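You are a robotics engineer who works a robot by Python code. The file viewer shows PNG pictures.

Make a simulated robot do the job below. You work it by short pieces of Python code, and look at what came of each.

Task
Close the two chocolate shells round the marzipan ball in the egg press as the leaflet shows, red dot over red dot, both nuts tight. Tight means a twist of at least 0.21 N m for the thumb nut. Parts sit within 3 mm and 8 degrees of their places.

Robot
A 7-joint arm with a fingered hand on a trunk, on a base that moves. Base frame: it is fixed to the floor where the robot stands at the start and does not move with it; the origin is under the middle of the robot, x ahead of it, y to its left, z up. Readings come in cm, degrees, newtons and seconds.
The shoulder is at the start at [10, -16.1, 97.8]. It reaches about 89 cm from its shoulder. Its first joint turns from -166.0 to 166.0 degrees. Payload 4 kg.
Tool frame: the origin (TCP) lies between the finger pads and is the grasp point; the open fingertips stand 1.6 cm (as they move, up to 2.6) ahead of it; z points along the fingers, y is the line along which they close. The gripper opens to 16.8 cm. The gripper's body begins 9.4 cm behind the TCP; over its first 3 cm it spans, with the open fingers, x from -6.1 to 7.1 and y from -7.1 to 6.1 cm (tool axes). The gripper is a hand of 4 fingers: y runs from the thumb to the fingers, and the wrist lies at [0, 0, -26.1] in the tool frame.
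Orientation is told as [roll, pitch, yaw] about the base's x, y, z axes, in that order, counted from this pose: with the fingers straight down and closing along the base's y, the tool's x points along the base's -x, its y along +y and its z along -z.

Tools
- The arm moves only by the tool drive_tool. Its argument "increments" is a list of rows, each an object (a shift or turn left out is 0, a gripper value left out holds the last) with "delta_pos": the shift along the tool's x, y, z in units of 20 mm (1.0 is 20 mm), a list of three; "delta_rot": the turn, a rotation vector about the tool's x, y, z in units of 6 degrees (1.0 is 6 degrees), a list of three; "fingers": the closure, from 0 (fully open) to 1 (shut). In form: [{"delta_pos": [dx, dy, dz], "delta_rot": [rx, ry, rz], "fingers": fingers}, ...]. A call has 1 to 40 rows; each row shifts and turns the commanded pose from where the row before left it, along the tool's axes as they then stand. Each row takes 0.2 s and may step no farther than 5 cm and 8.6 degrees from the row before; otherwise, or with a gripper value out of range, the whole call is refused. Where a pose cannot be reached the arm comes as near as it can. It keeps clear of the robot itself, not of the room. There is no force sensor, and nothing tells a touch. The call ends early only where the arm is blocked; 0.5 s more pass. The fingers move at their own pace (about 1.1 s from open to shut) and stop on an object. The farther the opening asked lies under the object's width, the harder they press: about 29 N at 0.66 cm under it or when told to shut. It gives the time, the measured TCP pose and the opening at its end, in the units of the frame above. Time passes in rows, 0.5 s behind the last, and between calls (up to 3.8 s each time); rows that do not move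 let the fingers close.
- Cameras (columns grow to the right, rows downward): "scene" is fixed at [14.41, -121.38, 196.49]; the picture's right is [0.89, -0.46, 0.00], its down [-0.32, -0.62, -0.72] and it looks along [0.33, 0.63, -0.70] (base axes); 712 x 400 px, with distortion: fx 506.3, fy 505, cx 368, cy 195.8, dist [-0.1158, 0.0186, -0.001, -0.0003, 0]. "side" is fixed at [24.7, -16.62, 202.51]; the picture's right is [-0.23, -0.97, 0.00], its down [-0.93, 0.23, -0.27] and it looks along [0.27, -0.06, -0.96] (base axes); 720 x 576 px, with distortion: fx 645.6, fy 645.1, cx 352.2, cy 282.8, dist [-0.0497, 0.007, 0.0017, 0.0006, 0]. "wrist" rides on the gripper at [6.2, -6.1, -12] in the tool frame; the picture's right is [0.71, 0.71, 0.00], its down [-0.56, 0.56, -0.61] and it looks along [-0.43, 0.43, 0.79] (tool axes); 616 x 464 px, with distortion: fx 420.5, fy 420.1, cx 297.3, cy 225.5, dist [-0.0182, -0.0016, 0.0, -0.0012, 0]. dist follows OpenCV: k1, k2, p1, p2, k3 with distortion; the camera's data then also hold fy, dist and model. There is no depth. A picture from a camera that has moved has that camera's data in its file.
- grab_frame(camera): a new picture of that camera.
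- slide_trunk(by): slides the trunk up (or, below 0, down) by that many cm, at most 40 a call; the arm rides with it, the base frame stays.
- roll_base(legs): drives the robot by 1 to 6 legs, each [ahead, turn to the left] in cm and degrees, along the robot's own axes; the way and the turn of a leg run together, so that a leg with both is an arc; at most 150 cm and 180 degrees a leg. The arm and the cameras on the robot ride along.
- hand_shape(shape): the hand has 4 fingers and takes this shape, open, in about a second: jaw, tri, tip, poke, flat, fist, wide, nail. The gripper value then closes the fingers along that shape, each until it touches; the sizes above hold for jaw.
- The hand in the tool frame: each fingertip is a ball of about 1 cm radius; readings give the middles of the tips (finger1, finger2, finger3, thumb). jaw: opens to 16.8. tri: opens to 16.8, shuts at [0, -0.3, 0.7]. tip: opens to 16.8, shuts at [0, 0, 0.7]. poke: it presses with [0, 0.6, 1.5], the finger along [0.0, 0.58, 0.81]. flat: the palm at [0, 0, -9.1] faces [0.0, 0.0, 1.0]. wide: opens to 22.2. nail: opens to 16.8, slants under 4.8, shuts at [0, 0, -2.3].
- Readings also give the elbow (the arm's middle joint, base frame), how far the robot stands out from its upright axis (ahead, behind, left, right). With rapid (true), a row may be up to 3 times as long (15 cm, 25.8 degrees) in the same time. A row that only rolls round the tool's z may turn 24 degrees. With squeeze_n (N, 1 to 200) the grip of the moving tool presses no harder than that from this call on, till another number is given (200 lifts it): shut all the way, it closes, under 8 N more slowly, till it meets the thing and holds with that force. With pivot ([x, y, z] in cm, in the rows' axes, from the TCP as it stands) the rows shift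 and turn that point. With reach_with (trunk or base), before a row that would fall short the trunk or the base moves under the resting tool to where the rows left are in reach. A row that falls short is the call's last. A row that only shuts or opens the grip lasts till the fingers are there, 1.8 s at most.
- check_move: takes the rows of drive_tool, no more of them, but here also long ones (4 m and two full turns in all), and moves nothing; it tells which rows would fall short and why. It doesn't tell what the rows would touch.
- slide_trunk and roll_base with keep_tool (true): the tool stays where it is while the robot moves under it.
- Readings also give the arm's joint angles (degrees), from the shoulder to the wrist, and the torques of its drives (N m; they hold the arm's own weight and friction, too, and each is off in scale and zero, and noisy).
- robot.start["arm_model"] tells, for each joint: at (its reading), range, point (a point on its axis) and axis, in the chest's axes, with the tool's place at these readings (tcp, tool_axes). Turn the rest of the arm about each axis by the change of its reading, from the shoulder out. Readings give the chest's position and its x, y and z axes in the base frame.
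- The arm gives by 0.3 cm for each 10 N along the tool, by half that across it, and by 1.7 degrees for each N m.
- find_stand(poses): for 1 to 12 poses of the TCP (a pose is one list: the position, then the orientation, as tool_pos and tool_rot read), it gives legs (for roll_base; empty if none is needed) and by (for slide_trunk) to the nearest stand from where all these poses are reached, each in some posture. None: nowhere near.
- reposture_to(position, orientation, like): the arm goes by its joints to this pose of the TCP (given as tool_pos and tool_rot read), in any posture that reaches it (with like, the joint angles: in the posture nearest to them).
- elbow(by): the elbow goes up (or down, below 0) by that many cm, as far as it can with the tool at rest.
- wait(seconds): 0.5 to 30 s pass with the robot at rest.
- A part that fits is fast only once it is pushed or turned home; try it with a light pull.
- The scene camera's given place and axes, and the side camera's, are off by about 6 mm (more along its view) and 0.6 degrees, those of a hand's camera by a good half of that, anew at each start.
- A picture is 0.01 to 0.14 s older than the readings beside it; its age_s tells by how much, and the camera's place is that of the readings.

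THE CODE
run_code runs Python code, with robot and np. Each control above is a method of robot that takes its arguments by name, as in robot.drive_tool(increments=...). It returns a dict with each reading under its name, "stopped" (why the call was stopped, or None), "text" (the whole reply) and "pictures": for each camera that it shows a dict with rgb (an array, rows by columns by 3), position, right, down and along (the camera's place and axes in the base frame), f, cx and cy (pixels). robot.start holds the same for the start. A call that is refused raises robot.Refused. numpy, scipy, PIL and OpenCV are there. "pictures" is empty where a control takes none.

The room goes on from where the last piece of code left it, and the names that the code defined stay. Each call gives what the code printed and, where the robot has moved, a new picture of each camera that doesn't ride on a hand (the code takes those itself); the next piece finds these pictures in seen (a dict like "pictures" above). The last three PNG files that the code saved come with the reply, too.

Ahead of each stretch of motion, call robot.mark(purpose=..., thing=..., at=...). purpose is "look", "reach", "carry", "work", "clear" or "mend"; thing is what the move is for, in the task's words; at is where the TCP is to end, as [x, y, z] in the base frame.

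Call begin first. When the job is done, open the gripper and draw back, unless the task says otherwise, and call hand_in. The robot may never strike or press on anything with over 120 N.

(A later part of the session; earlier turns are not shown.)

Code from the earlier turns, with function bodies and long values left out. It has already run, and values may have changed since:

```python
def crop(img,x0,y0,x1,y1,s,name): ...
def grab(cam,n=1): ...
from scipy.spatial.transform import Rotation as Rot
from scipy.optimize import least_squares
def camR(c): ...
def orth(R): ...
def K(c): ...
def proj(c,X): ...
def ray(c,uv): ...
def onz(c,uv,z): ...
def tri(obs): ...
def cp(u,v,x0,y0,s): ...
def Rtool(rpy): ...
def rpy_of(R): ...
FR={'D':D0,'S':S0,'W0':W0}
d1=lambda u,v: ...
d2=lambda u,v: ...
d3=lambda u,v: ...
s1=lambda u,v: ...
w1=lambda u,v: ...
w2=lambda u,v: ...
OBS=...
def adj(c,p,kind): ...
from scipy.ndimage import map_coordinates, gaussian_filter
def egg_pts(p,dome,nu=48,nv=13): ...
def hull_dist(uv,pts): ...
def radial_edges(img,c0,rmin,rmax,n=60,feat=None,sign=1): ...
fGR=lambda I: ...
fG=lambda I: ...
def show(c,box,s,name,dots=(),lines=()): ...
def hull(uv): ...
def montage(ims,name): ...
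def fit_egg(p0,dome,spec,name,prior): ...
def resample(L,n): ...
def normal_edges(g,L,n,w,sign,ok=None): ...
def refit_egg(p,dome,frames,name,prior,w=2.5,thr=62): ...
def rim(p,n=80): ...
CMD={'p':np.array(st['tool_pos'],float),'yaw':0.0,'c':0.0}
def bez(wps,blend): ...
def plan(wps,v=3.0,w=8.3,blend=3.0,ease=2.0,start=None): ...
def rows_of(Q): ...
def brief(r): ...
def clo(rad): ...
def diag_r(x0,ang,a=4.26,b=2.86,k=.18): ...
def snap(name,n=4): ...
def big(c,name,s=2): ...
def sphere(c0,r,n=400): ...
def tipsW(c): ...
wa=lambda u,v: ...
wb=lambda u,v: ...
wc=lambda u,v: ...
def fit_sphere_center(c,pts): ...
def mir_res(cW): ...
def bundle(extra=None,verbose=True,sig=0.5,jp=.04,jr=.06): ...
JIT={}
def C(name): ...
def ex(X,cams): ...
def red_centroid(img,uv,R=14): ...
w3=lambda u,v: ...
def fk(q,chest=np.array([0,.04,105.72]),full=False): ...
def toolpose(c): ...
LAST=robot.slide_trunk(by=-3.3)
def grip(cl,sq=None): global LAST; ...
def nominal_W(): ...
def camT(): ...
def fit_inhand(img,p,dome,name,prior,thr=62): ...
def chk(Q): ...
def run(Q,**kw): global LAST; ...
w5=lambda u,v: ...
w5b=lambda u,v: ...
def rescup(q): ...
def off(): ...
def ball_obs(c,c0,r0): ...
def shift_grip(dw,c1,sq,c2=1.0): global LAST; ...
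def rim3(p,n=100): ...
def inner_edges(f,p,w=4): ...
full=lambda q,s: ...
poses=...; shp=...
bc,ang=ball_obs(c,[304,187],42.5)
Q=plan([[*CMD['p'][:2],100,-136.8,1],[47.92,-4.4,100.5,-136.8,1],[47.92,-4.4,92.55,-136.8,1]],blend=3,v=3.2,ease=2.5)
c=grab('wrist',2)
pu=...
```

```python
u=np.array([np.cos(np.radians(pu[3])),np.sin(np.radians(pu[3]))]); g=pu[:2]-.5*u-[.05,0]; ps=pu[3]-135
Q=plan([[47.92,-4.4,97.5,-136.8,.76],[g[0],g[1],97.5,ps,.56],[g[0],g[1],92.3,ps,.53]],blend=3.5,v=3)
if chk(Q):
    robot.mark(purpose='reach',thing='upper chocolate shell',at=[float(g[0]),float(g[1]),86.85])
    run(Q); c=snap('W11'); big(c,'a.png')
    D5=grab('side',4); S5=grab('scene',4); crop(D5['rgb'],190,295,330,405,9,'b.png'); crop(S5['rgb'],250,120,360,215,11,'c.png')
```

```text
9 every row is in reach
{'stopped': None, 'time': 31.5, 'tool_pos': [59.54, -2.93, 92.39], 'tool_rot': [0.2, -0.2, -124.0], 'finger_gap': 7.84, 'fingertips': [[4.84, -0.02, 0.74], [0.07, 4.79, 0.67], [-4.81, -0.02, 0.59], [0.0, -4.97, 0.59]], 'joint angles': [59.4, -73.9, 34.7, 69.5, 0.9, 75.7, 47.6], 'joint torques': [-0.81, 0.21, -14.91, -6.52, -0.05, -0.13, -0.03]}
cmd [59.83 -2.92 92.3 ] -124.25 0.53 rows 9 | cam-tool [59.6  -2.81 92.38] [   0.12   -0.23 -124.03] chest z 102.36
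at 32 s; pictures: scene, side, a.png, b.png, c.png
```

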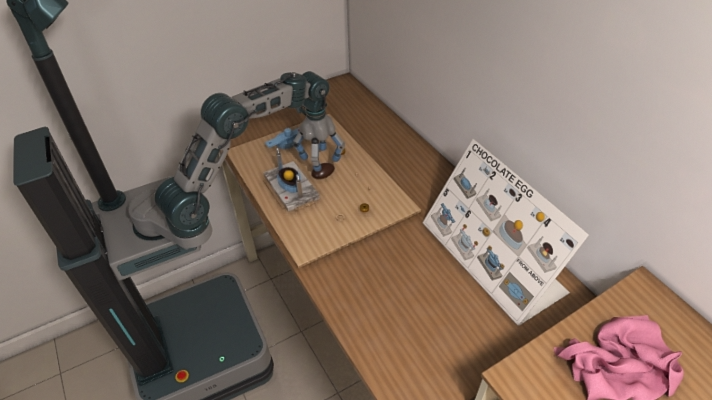

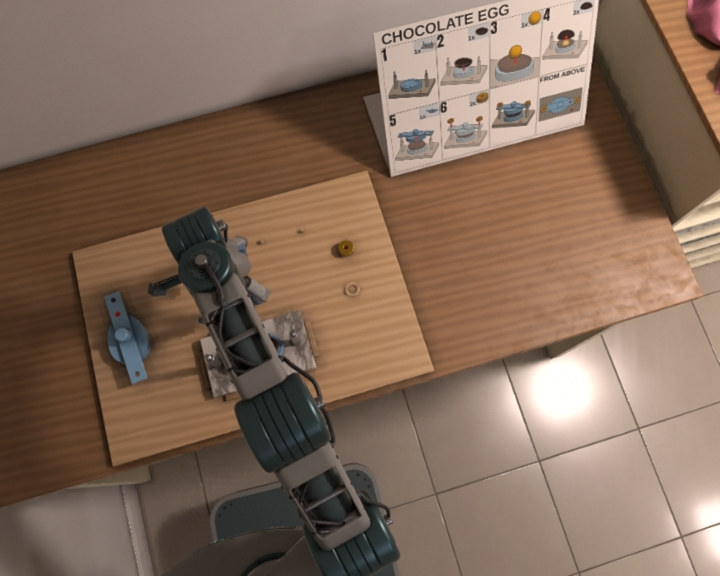

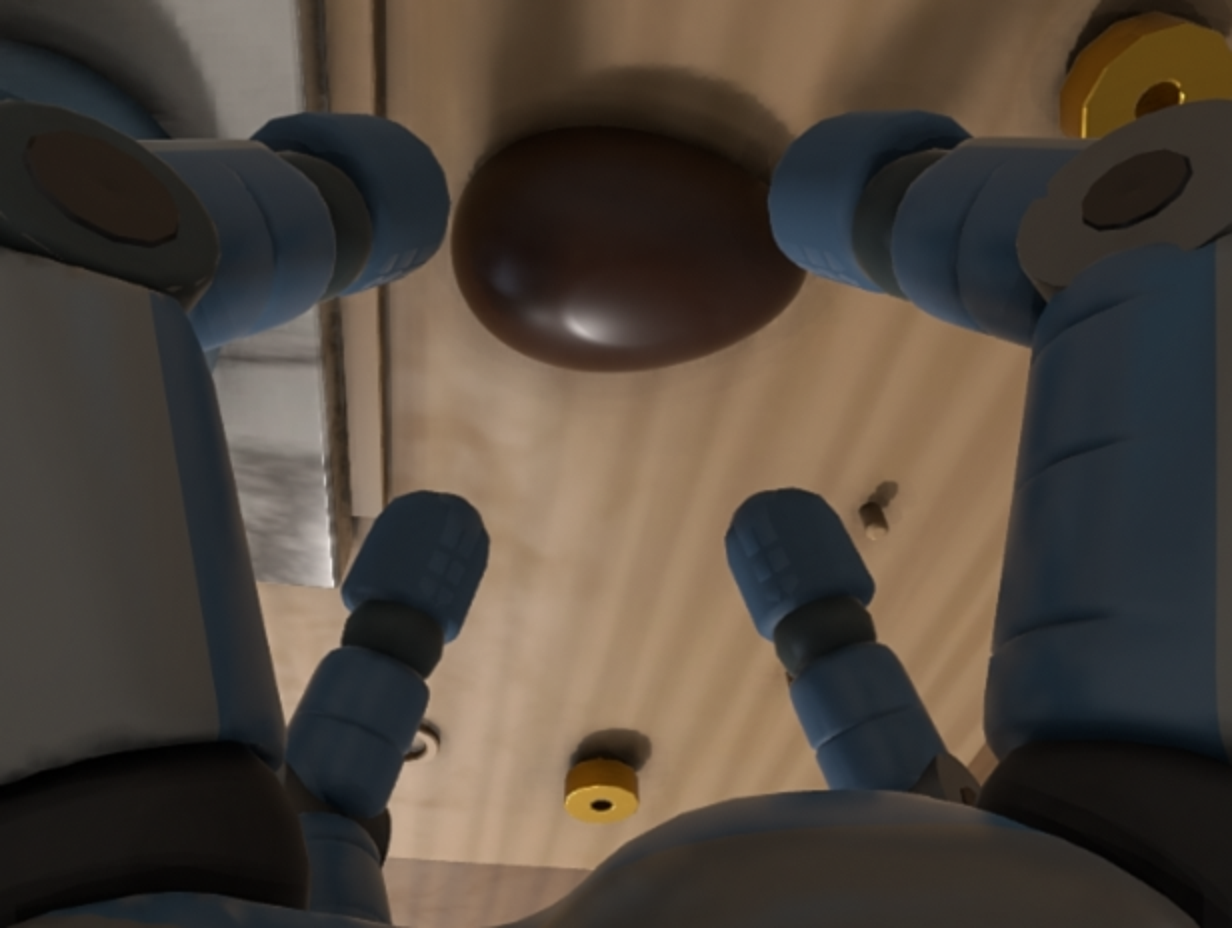

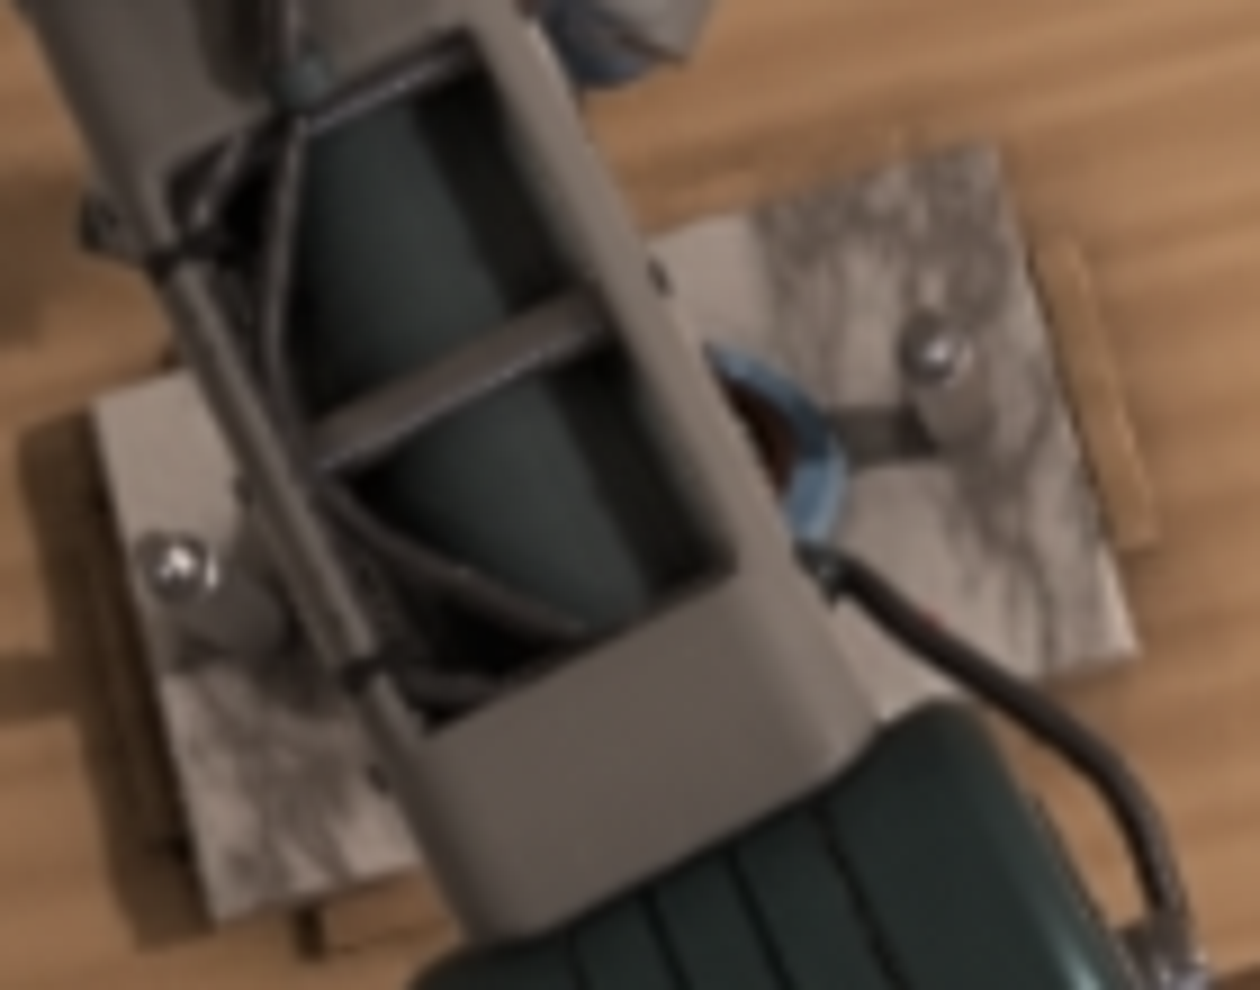

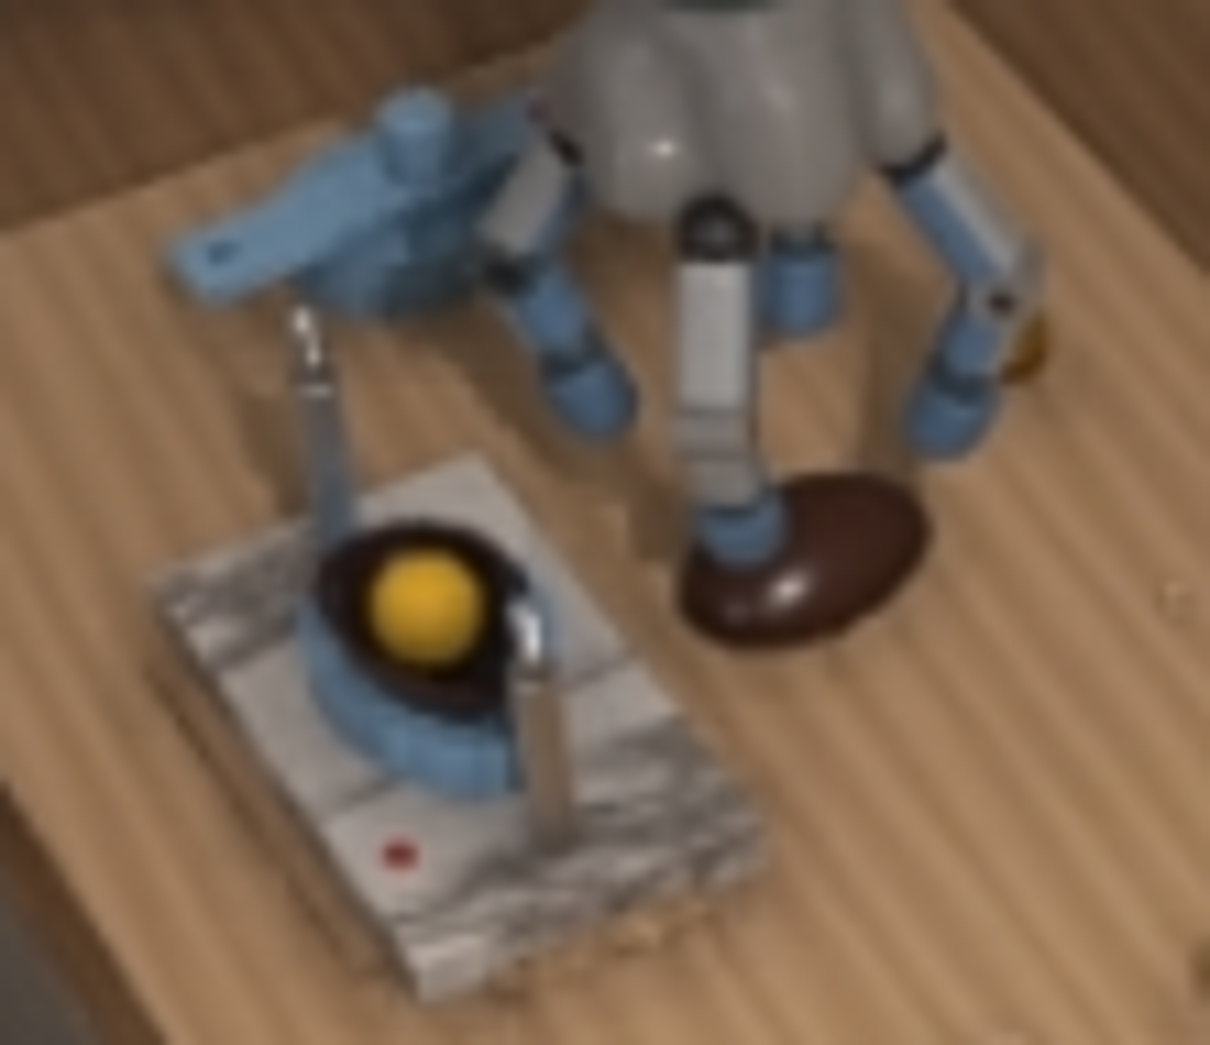

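```python
OBS['nutR']['W11']=w2(601.5,805); OBS['mFR']['W11']=w2(333,586); OBS['peg2']['W11']=w2(877,533)
OBS['shR']['W10']=w2(637,742.5); 
X=bundle(ex,False,jp=.06,jr=.08); print({k:X[k] for k in('postR','postL','shR','nutR','nutL','bNR')},JIT['W11'])
def refit_egg(p,dome,frames,name,prior,w=2.5,thr=62,thi=55):
    cams={f:C(f) for f in frames}
    for it in range(3):
        E={}
        for f in frames:
            I=FR[f]['rgb'].astype(float)
            e=normal_edges(I[...,1],hull(proj(cams[f],egg_pts(p,dome))),90 if f[0]=='W' else 30,w if it==0 else 2.5,1,lambda i,o:o>thr and i<thi)
            bl=map_coordinates(I[...,2]-I[...,0],(e+(e-e.mean(0))/np.linalg.norm(e-e.mean(0),axis=1,keepdims=True)*3)[:,::-1].T,order=1); E[f]=e[bl<-8]
        def res(p):
            Pn=egg_pts(p,dome,64,25)
            return np.r_[np.concatenate([hull_dist(proj(cams[f],Pn),E[f]) for f in E])/.5,prior(p)]
        p=least_squares(res,p,loss='soft_l1',x_scale=[1,1,1,10,1,1,.1,1,10,10][:len(p)]).x
    ims=[]
    for f in frames:
        H=hull(proj(cams[f],egg_pts(p,dome))); c0=H.mean(0).astype(int); R=int(np.abs(H-c0).max())+5
        ims.append(show(FR[f],(max(0,c0[0]-R),max(0,c0[1]-R),min(c0[0]+R,FR[f]['rgb'].shape[1]),min(c0[1]+R,FR[f]['rgb'].shape[0])),max(1,int(600/(2*R))),None,[E[f]],[H]))
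    montage(ims,name); return p
pu=refit_egg(pu,1,['D','W0','W11'],'b.png',lambda p:[(p[7]-p[5])/.05,(p[6]-.19)/.01,(p[4]-4.28)/.02,(p[5]-2.85)/.02],w=4,thr=50,thi=45); print(pu)
```

```text
{'D': array([-0.05, -0.15, -0.48,  0.08, -0.19, -0.26]), 'S': array([-0.07, -0.04, -0.02, -0.01, -0.17, -0.87]), 'W': array([-0.19,  0.06,  0.39,  0.34,  0.2 , -0.18])} [0.03 0.16 0.2  0.14 0.11 0.1 ]
mir [-0.33 -0.96 -0.48 -0.5  -0.49 -0.7  -0.56  0.21 -0.33 -1.06  0.63 -0.13  0.25  0.32]
{'postR': array([ 48.28, -12.33,  96.36]), 'postL': array([47.55,  2.31, 96.34]), 'shR': array([ 48.28, -12.32,  94.  ]), 'nutR': array([ 63.89, -25.15,  86.98]), 'nutL': array([69.77,  2.89, 86.98]), 'bNR': array([ 37.61, -35.3 ,  85.06])} [ 0.03 -0.01  0.03 -0.01 -0.02  0.02]
[60.34 -2.88 85.37 10.7   4.32  2.85  0.15  2.91]
at 32 s; pictures: b.png
```

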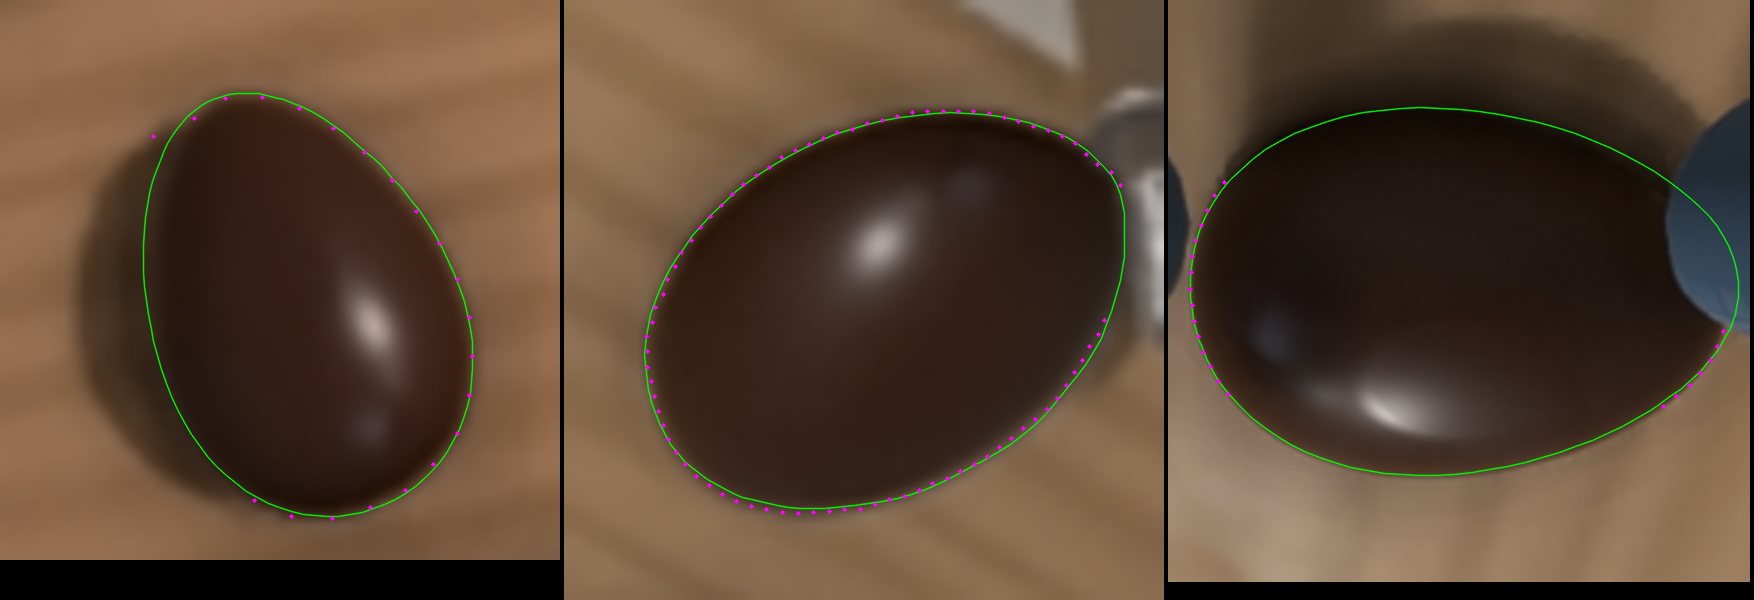

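```python
u=np.array([np.cos(np.radians(pu[3])),np.sin(np.radians(pu[3]))]); g=pu[:2]-.47*u; ps=pu[3]-135
o=off(); tgt=np.r_[g,86.95,ps,.55]; print(tgt,o)
run(plan([tgt+o*[.8,.8,1,1,1]+[0,0,3,0,0],tgt+o*[.8,.8,1,1,1]],v=1.6,blend=1.5)); c=snap('W12'); big(c,'a.png')
S_=grab('scene',4); crop(S_['rgb'],280,135,360,205,13,'b.png')
```

```text
[  59.88   -2.97   86.95 -124.3     0.55] [ 0.23 -0.1  -0.08 -0.22  0.  ]
{'stopped': None, 'time': 33.0, 'tool_pos': [59.97, -2.81, 86.9], 'tool_rot': [0.2, -0.1, -123.9], 'finger_gap': 7.65, 'fingertips': [[4.79, -0.01, 0.68], [0.07, 4.79, 0.67], [-4.64, 0.03, 0.53], [-0.01, -4.81, 0.66]], 'joint angles': [62.5, -76.9, 40.2, 71.3, 0.5, 68.4, 47.9], 'joint torques': [-0.83, -0.32, -15.62, -5.86, -0.2, -0.12, 0.04]}
cmd [60.06 -3.05 86.87] -124.52 0.55 rows 6 | cam-tool [59.83 -3.02 86.87] [   0.19   -0.11 -123.95] chest z 102.36
at 34 s; pictures: scene, side, a.png, b.png
```

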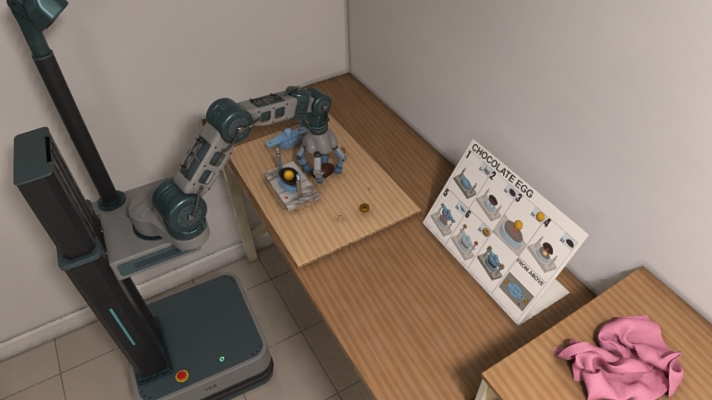

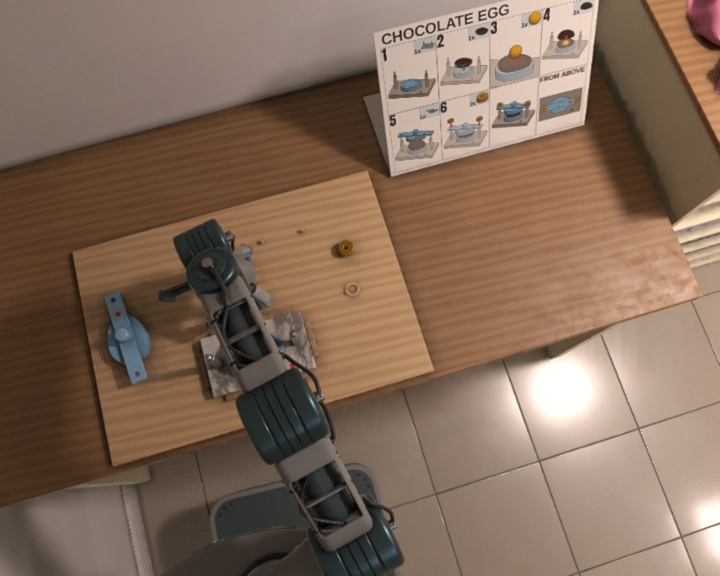

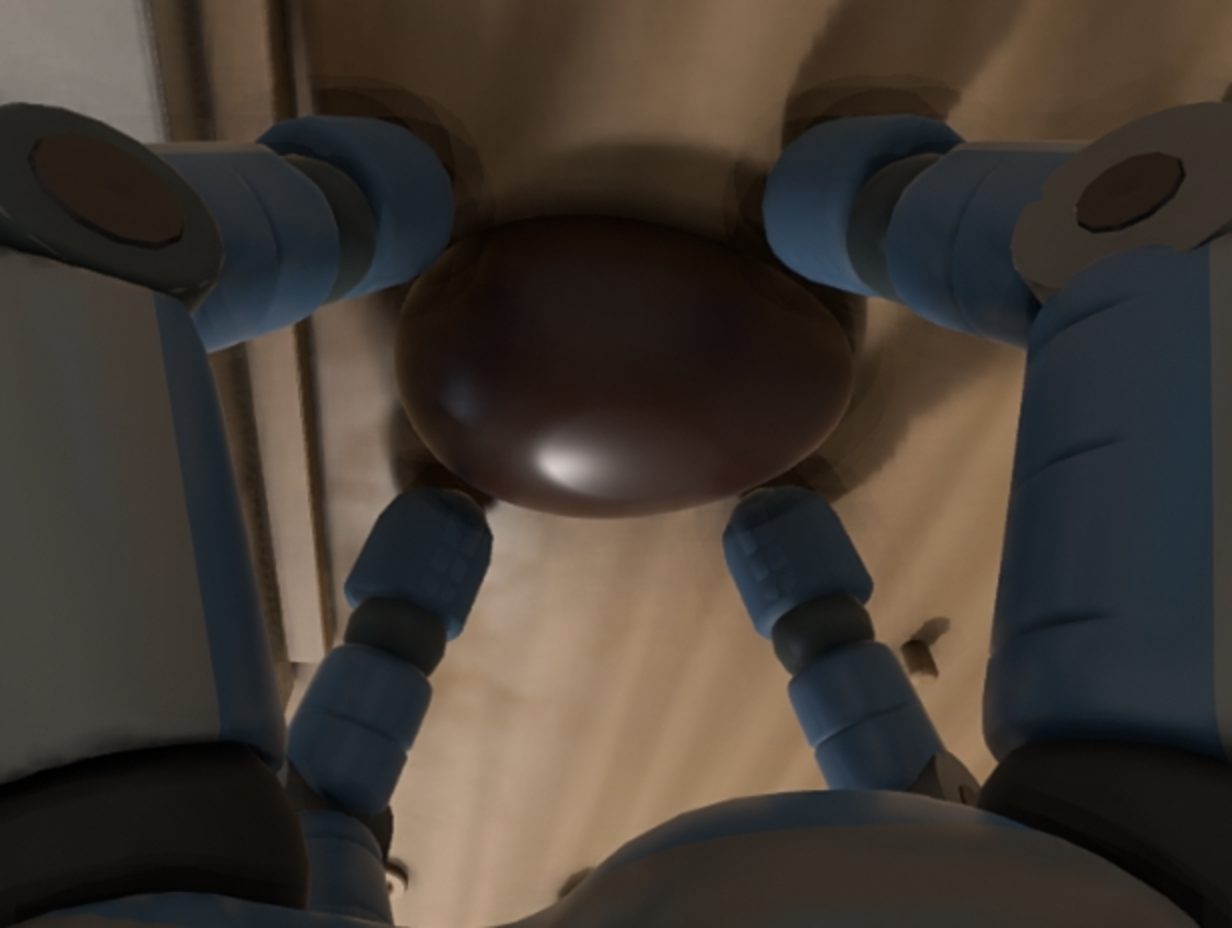

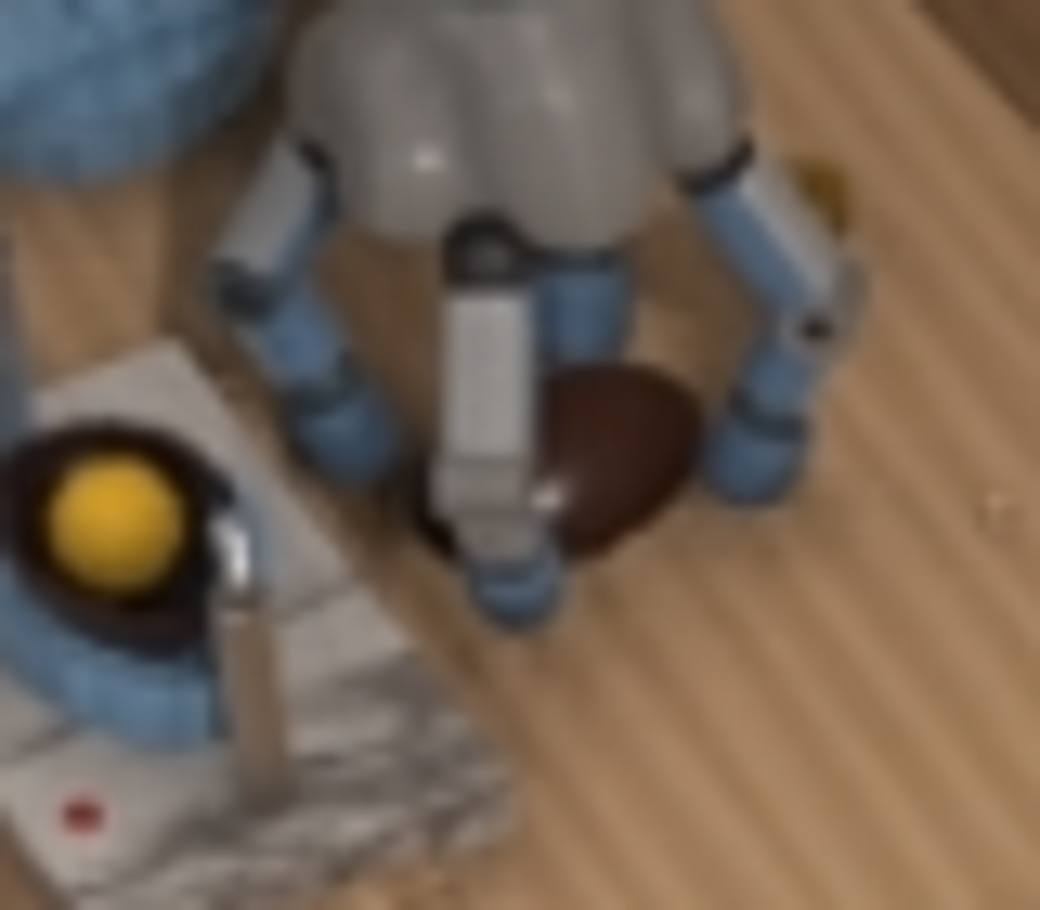

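```python
grip(1.0,4); c=snap('W13'); big(c,'a.png')
robot.mark(purpose='carry',thing='upper chocolate shell',at=[47.8,-4.5,92.5])
if LAST['finger_gap']>5:
    run(plan([[*CMD['p'][:2],90.5,CMD['yaw'],1]],v=1.6)); c=snap('W14'); big(c,'b.png')
```

```text
{'stopped': None, 'time': 34.8, 'tool_pos': [59.97, -2.8, 86.92], 'tool_rot': [0.2, -0.1, -123.9], 'finger_gap': 5.92, 'fingertips': [[3.86, 0.07, 0.77], [0.02, 4.06, 0.7], [-3.93, 0.01, 0.77], [-0.01, -3.84, 0.68]], 'joint angles': [62.5, -76.9, 40.1, 71.3, 0.4, 68.5, 48.0], 'joint torques': [-0.44, -0.46, -15.48, -5.53, 0.0, -0.11, -0.04]}
{'stopped': None, 'time': 36.2, 'tool_pos': [59.9, -3.13, 90.54], 'tool_rot': [0.2, -0.1, -123.9], 'finger_gap': 5.91, 'fingertips': [[3.86, 0.07, 0.77], [0.04, 4.04, 0.55], [-3.93, 0.01, 0.77], [-0.01, -3.84, 0.68]], 'joint angles': [60.6, -74.9, 36.9, 69.7, 0.7, 73.3, 47.6], 'joint torques': [-1.24, -0.15, -15.61, -6.38, -0.07, 0.02, 0.0]}
cmd [60.06 -3.05 90.5 ] -124.52 1.0 rows 5 | cam-tool [59.82 -3.1  90.46] [   0.17   -0.12 -124.11] chest z 102.36
at 36 s; pictures: scene, side, a.png, b.png
```

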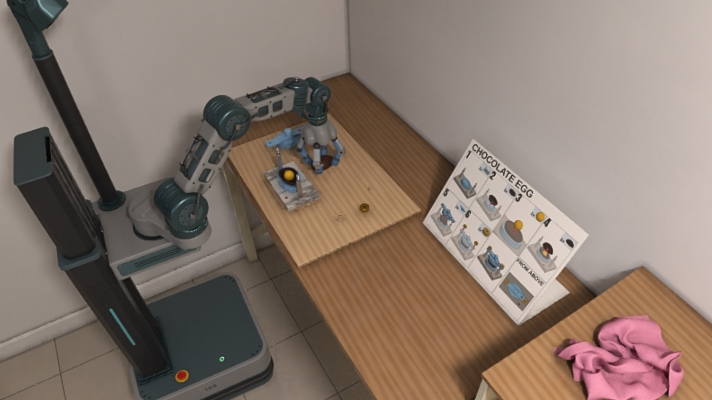

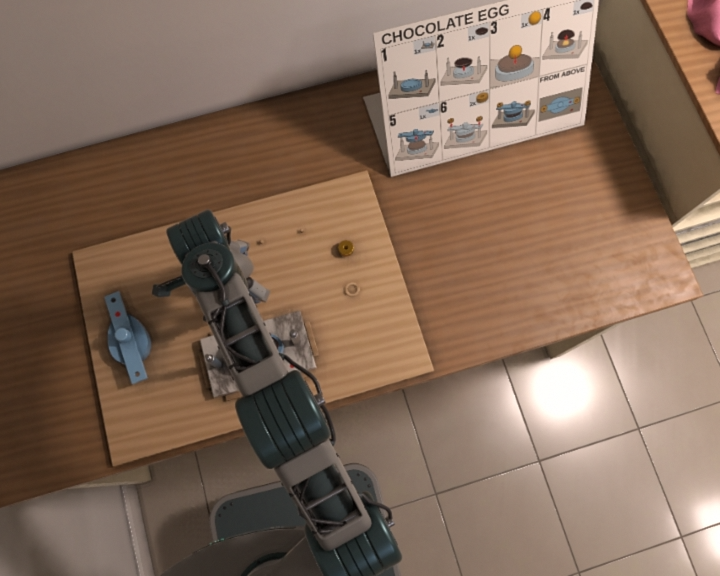

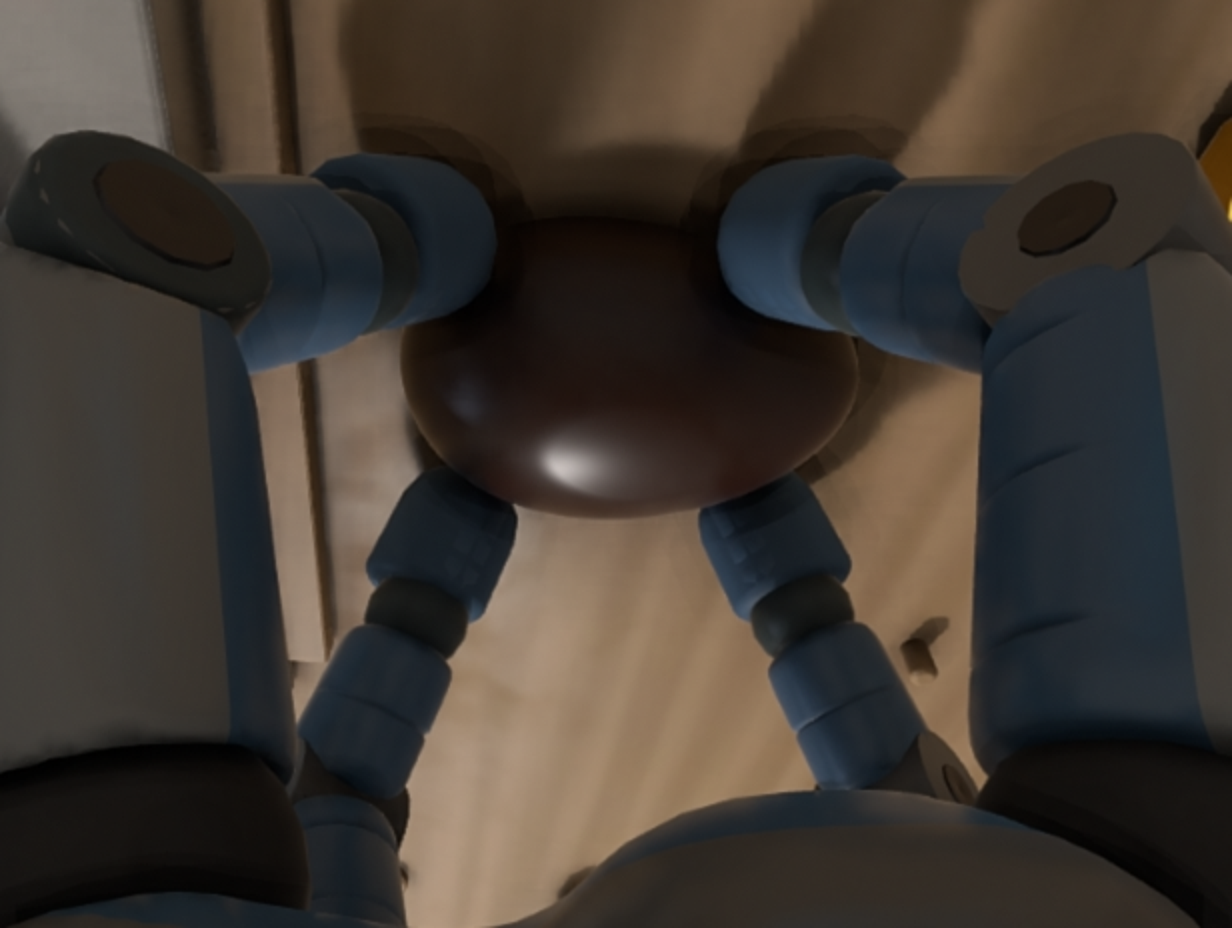

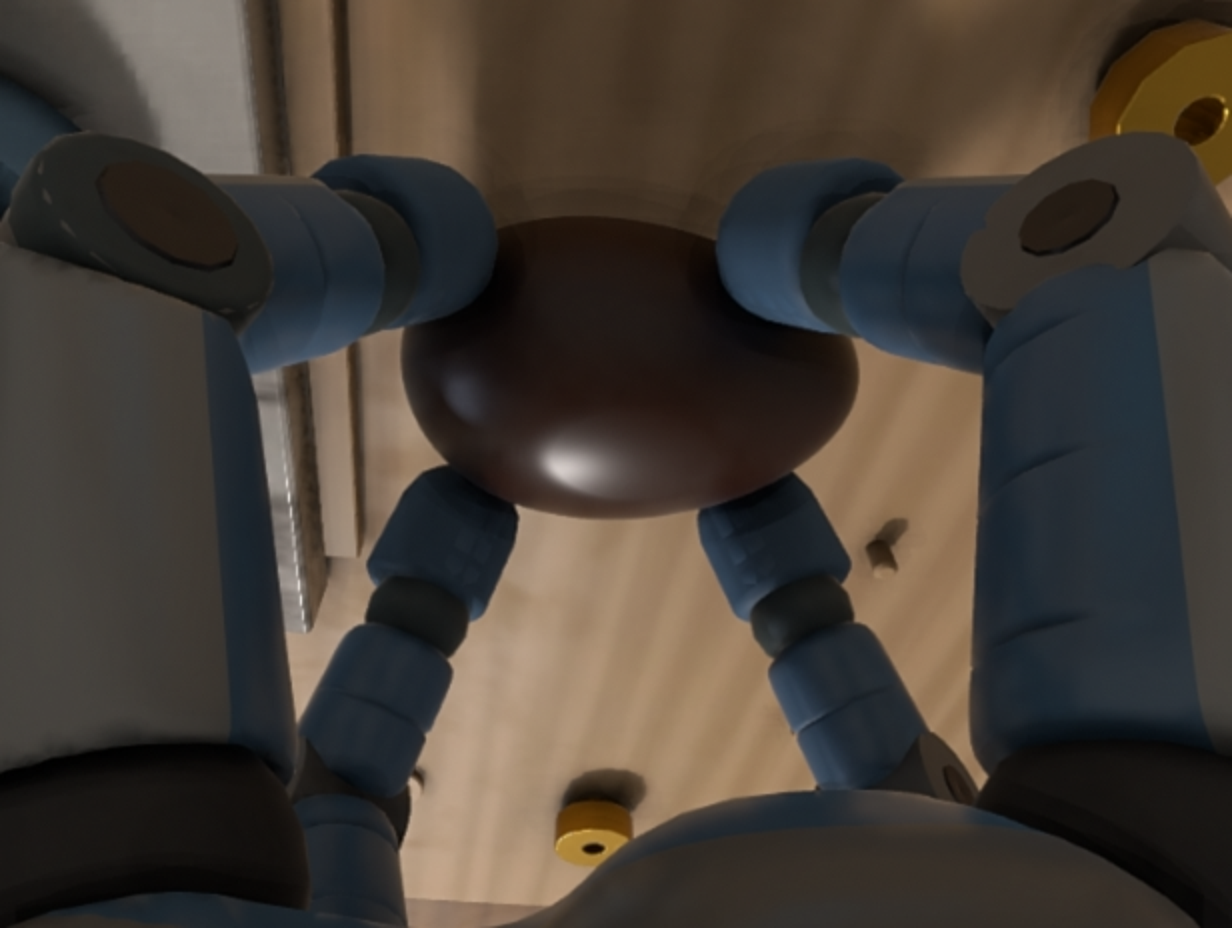

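```python
OBS['nutR']['W14']=w2(593.5,848.5); OBS['peg2']['W14']=w2(884,571); OBS['peg2']['W12']=w2(922,677); OBS['nutL']['W14']=w2(1199.5,121)
X=bundle(ex,False,jp=.06,jr=.08); print({k:X[k] for k in('postR','postL','shR','nutR','nutL','bNR')},JIT['W11'],JIT['W12'],JIT['W14'])
def dome_edges(f,Pn,cam,w,thr=30):
    I=FR[f]['rgb'].astype(float); L=hull(proj(cam,Pn))
    e=normal_edges(I[...,1],L,120,w,1,lambda i,o:o>thr and o>i*1.35 and o-i>12)
    bl=map_coordinates(I[...,2]-I[...,0],(e+(e-L.mean(0))/np.linalg.norm(e-L.mean(0),axis=1,keepdims=True)*3)[:,::-1].T,order=1)
    bl2=map_coordinates(I[...,2]-I[...,0],(e-(e-L.mean(0))/np.linalg.norm(e-L.mean(0),axis=1,keepdims=True)*2)[:,::-1].T,order=1)
    return e[(bl<-10)&(bl2<0)]
Fm=np.diag([1.,-1,-1]); cT=camT()
p12,R12=toolpose(FR['W12'])
def to_tool(pw,p,R):
    q=Fm@R.T@(pw[:3]-p); d=Fm@R.T@np.array([np.cos(np.radians(pw[3])),np.sin(np.radians(pw[3])),0]); return np.r_[q,np.degrees(np.arctan2(d[1],d[0]))]
v=np.r_[pu[:4],to_tool(pu,p12,R12),4.28,2.85,.18,2.85]
for w in(4,2.5,2):
    Pw=egg_pts(np.r_[v[:4],v[8:]],1,64,25); Pt=egg_pts(np.r_[v[4:8],v[8:]],1,64,25)@Fm
    E={f:dome_edges(f,Pw,C(f),w,50) for f in('W0','W11','W12')}; E14=dome_edges('W14',Pt,cT,w+2)
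    def res(v):
        Pw=egg_pts(np.r_[v[:4],v[8:]],1,64,25); Pt=egg_pts(np.r_[v[4:8],v[8:]],1,64,25)@Fm
        return np.r_[np.concatenate([hull_dist(proj(C(f),Pw),E[f]) for f in E])/.6,hull_dist(proj(cT,Pt),E14)/.4,(to_tool(v,p12,R12)[2]-v[6])/.02,(v[11]-v[9])/.05]
    v=least_squares(res,v,loss='soft_l1',x_scale=[1,1,1,10,1,1,1,10,1,1,.1,1]).x
print(v,to_tool(v,p12,R12)); VU=v.copy()
Pw=egg_pts(np.r_[v[:4],v[8:]],1,64,25); Pt=egg_pts(np.r_[v[4:8],v[8:]],1,64,25)@Fm
montage([show(FR['W12'],(180,90,450,280),3,None,[E['W12']],[hull(proj(C('W12'),Pw))]),show(FR['W14'],(180,90,450,280),3,None,[E14],[hull(proj(cT,Pt))])],'a.png')
```

```text
{'D': array([-0.13, -0.17, -0.27,  0.11, -0.25, -0.26]), 'S': array([-0.06, -0.07,  0.11,  0.03, -0.15, -0.89]), 'W': array([-0.21,  0.09,  0.36,  0.23,  0.13, -0.22])} [0.03 0.16 0.2  0.12 0.11 0.1 ]
mir [-0.3  -1.01 -0.47 -0.56 -0.46 -0.75 -0.62  0.14 -0.29 -1.11  0.74 -0.18  0.38  0.23]
{'postR': array([ 48.26, -12.36,  96.33]), 'postL': array([47.53,  2.3 , 96.31]), 'shR': array([ 48.26, -12.34,  93.98]), 'nutR': array([ 63.83, -25.17,  86.92]), 'nutL': array([69.63,  2.77, 86.93]), 'bNR': array([ 37.57, -35.32,  85.01])} [-0.02 -0.01  0.05 -0.01  0.03  0.03] [ 0.05  0.05 -0.03  0.04 -0.04 -0.  ] [ 0.08 -0.02 -0.03 -0.01 -0.05  0.01]
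[ 60.26  -2.98  85.32   7.96   0.28  -0.4   -1.66 -50.61   4.27   2.84   0.15   2.93] [  0.27  -0.33  -1.55 -48.09]
at 36 s; pictures: a.png
```

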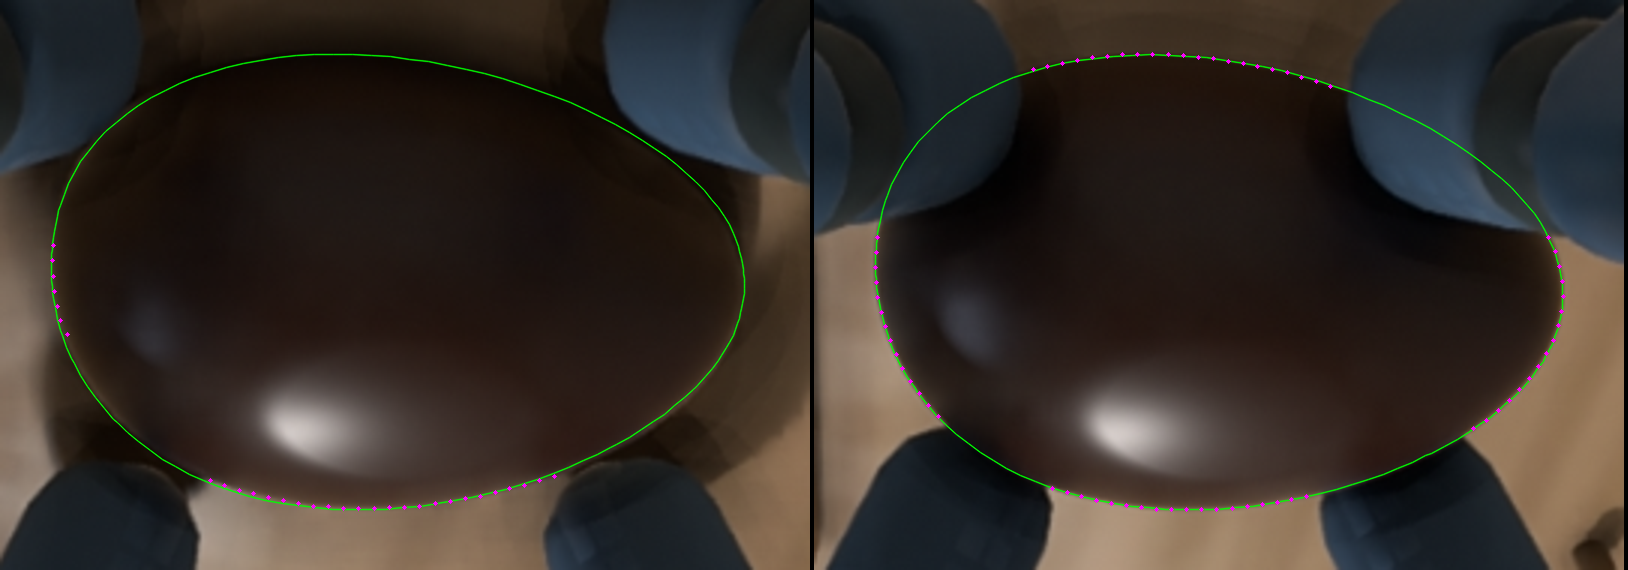

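```python
JIT['W7']=JIT['W6']
def fit_inner(f,q,w=3,pr=None):
    for ww in(w,2):
        E=inner_edges(f,full(q,shp),ww)
        q=least_squares(lambda q:np.r_[hull_dist(proj(C(f),rim3(full(q,shp))),E)/.4,pr(q) if pr else []],q,loss='cauchy').x
    return q
q7=fit_inner('W7',poses['W7']); print('W7 free',q7)
w7=lambda u,v:cp(u,v,200,80,6)
I=FR['W7']['rgb'].astype(float)
so=np.array([4.28,2.85,.18])
for ww in(3,2):
    L=hull(proj(C('W7'),rim3(full(q7,so)))); Qn,Nn=resample(L,90); E=[]
    for q,n in zip(Qn,Nn):
        r=np.arange(-ww,ww,.1); V=np.stack([map_coordinates(I[...,k],[q[1]+r*n[1],q[0]+r*n[0]],order=3) for k in range(3)],1)
        d=np.linalg.norm(np.gradient(gaussian_filter(V,(3,0)),axis=0),axis=1); i=np.argmax(d)
        if 2<i<len(r)-3: E.append(q+r[i]*n)
    E=np.array(E)
    s=least_squares(lambda s:hull_dist(proj(C('W7'),rim3(full(q7,s[:3]))+s[3]*np.array([0.05,-1,0])),E)/.4,np.r_[so,0],loss='cauchy'); so=s.x[:3]
print('outer',s.x,np.median(np.abs(s.fun))*.4)
show(FR['W7'],(200,80,410,310),4,'a.png',[E],[proj(C('W7'),rim3(full(q7,so)))])
def egg2(pose,a,b,k,h,kh,nu=64,nv=25):
    t=np.linspace(0,np.pi,nu); ph=np.linspace(0,np.pi,nv)
    Pn=np.stack([np.repeat(a*np.cos(t),nv),np.outer(b*np.sin(t)*(1-k*np.cos(t)),np.cos(ph)).ravel(),np.outer(h*np.sin(t)*(1-kh*np.cos(t)),np.sin(ph)).ravel()],1)
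    return Pn@Rot.from_euler('z',pose[3],degrees=True).as_matrix().T+pose[:3]
E={f:dome_edges(f,Pw,C(f),2.5,50) for f in('W0','W11','W12','D')}
def res(v):
    Pw=egg2(v[:4],*so,*v[8:]); Pt=egg2(v[4:8],*so,*v[8:])@Fm
    return np.r_[np.concatenate([hull_dist(proj(C(f),Pw),E[f]) for f in E])/.6,hull_dist(proj(cT,Pt),E14)/.4,(to_tool(v,p12,R12)[2]-v[6])/.03]
s=least_squares(res,np.r_[VU[:8],2.9,.15],loss='soft_l1',x_scale=[1,1,1,10,1,1,1,10,1,.1]); v=s.x; print(v,to_tool(v,p12,R12),s.cost)
```

```text
W7 free [ 47.82  -5.05  90.68 -87.47  -1.93  -0.16]
outer [4.31 2.87 0.2  0.  ] 0.17632183388566602
[ 60.28  -2.95  85.29   9.51   0.21  -0.46  -1.82 -48.44   2.96   0.05] [  0.32  -0.34  -1.58 -46.54] 60.52992884814131
at 36 s; pictures: a.png
```

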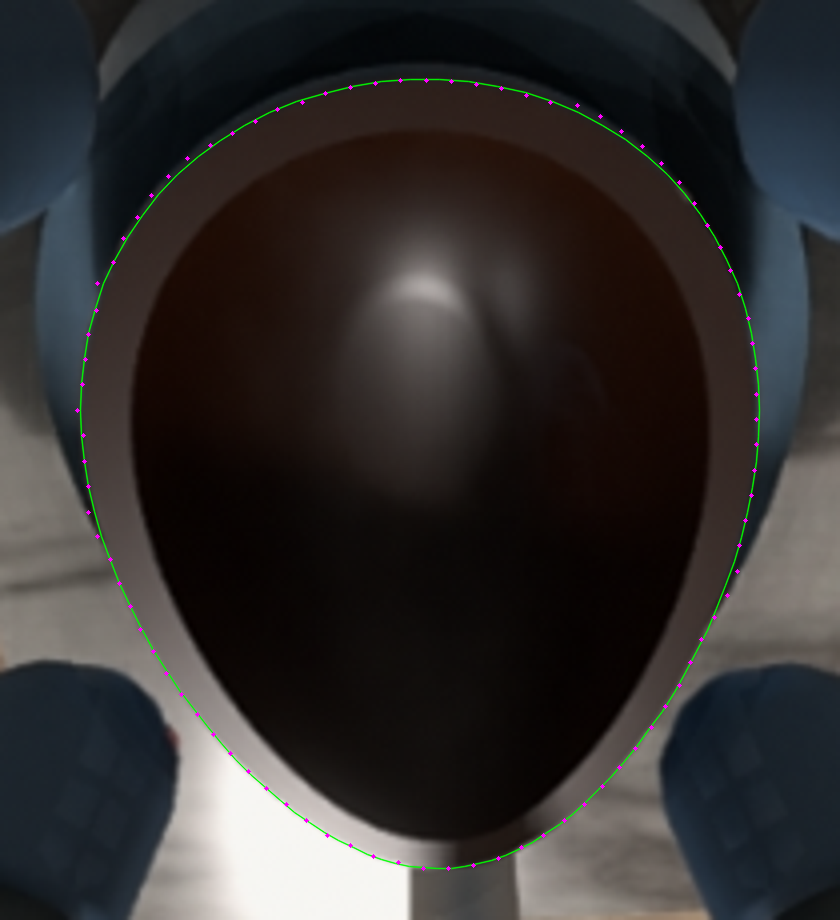

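```python
Q=plan([[*CMD['p'][:2],97.5,-145,1],[48.0,-4.5,97.5,-216,1],[48.0,-4.5,95.3,-219.6,1]],blend=3,v=3)
if chk(Q):
    run(Q); c=snap('W15'); big(c,'a.png')
    S_=grab('scene',4); crop(S_['rgb'],250,130,340,215,12,'b.png')
```

```text
14 every row is in reach
{'stopped': None, 'time': 39.4, 'tool_pos': [47.8, -4.59, 95.27], 'tool_rot': [-0.1, -0.2, 140.8], 'finger_gap': 5.91, 'fingertips': [[3.86, 0.07, 0.77], [-0.03, 4.05, 0.72], [-3.91, 0.09, 0.6], [-0.01, -3.84, 0.68]], 'joint angles': [70.2, -86.7, 13.6, 94.9, -1.1, 71.7, 146.8], 'joint torques': [-0.76, -0.04, -11.21, -6.39, -0.2, -0.06, -0.03]}
cmd [48.  -4.5 95.3] -219.6 1.0 rows 14 | cam-tool [47.97 -4.67 95.14] [  0.    -0.38 140.58] chest z 102.28
at 39 s; pictures: scene, side, a.png, b.png
```

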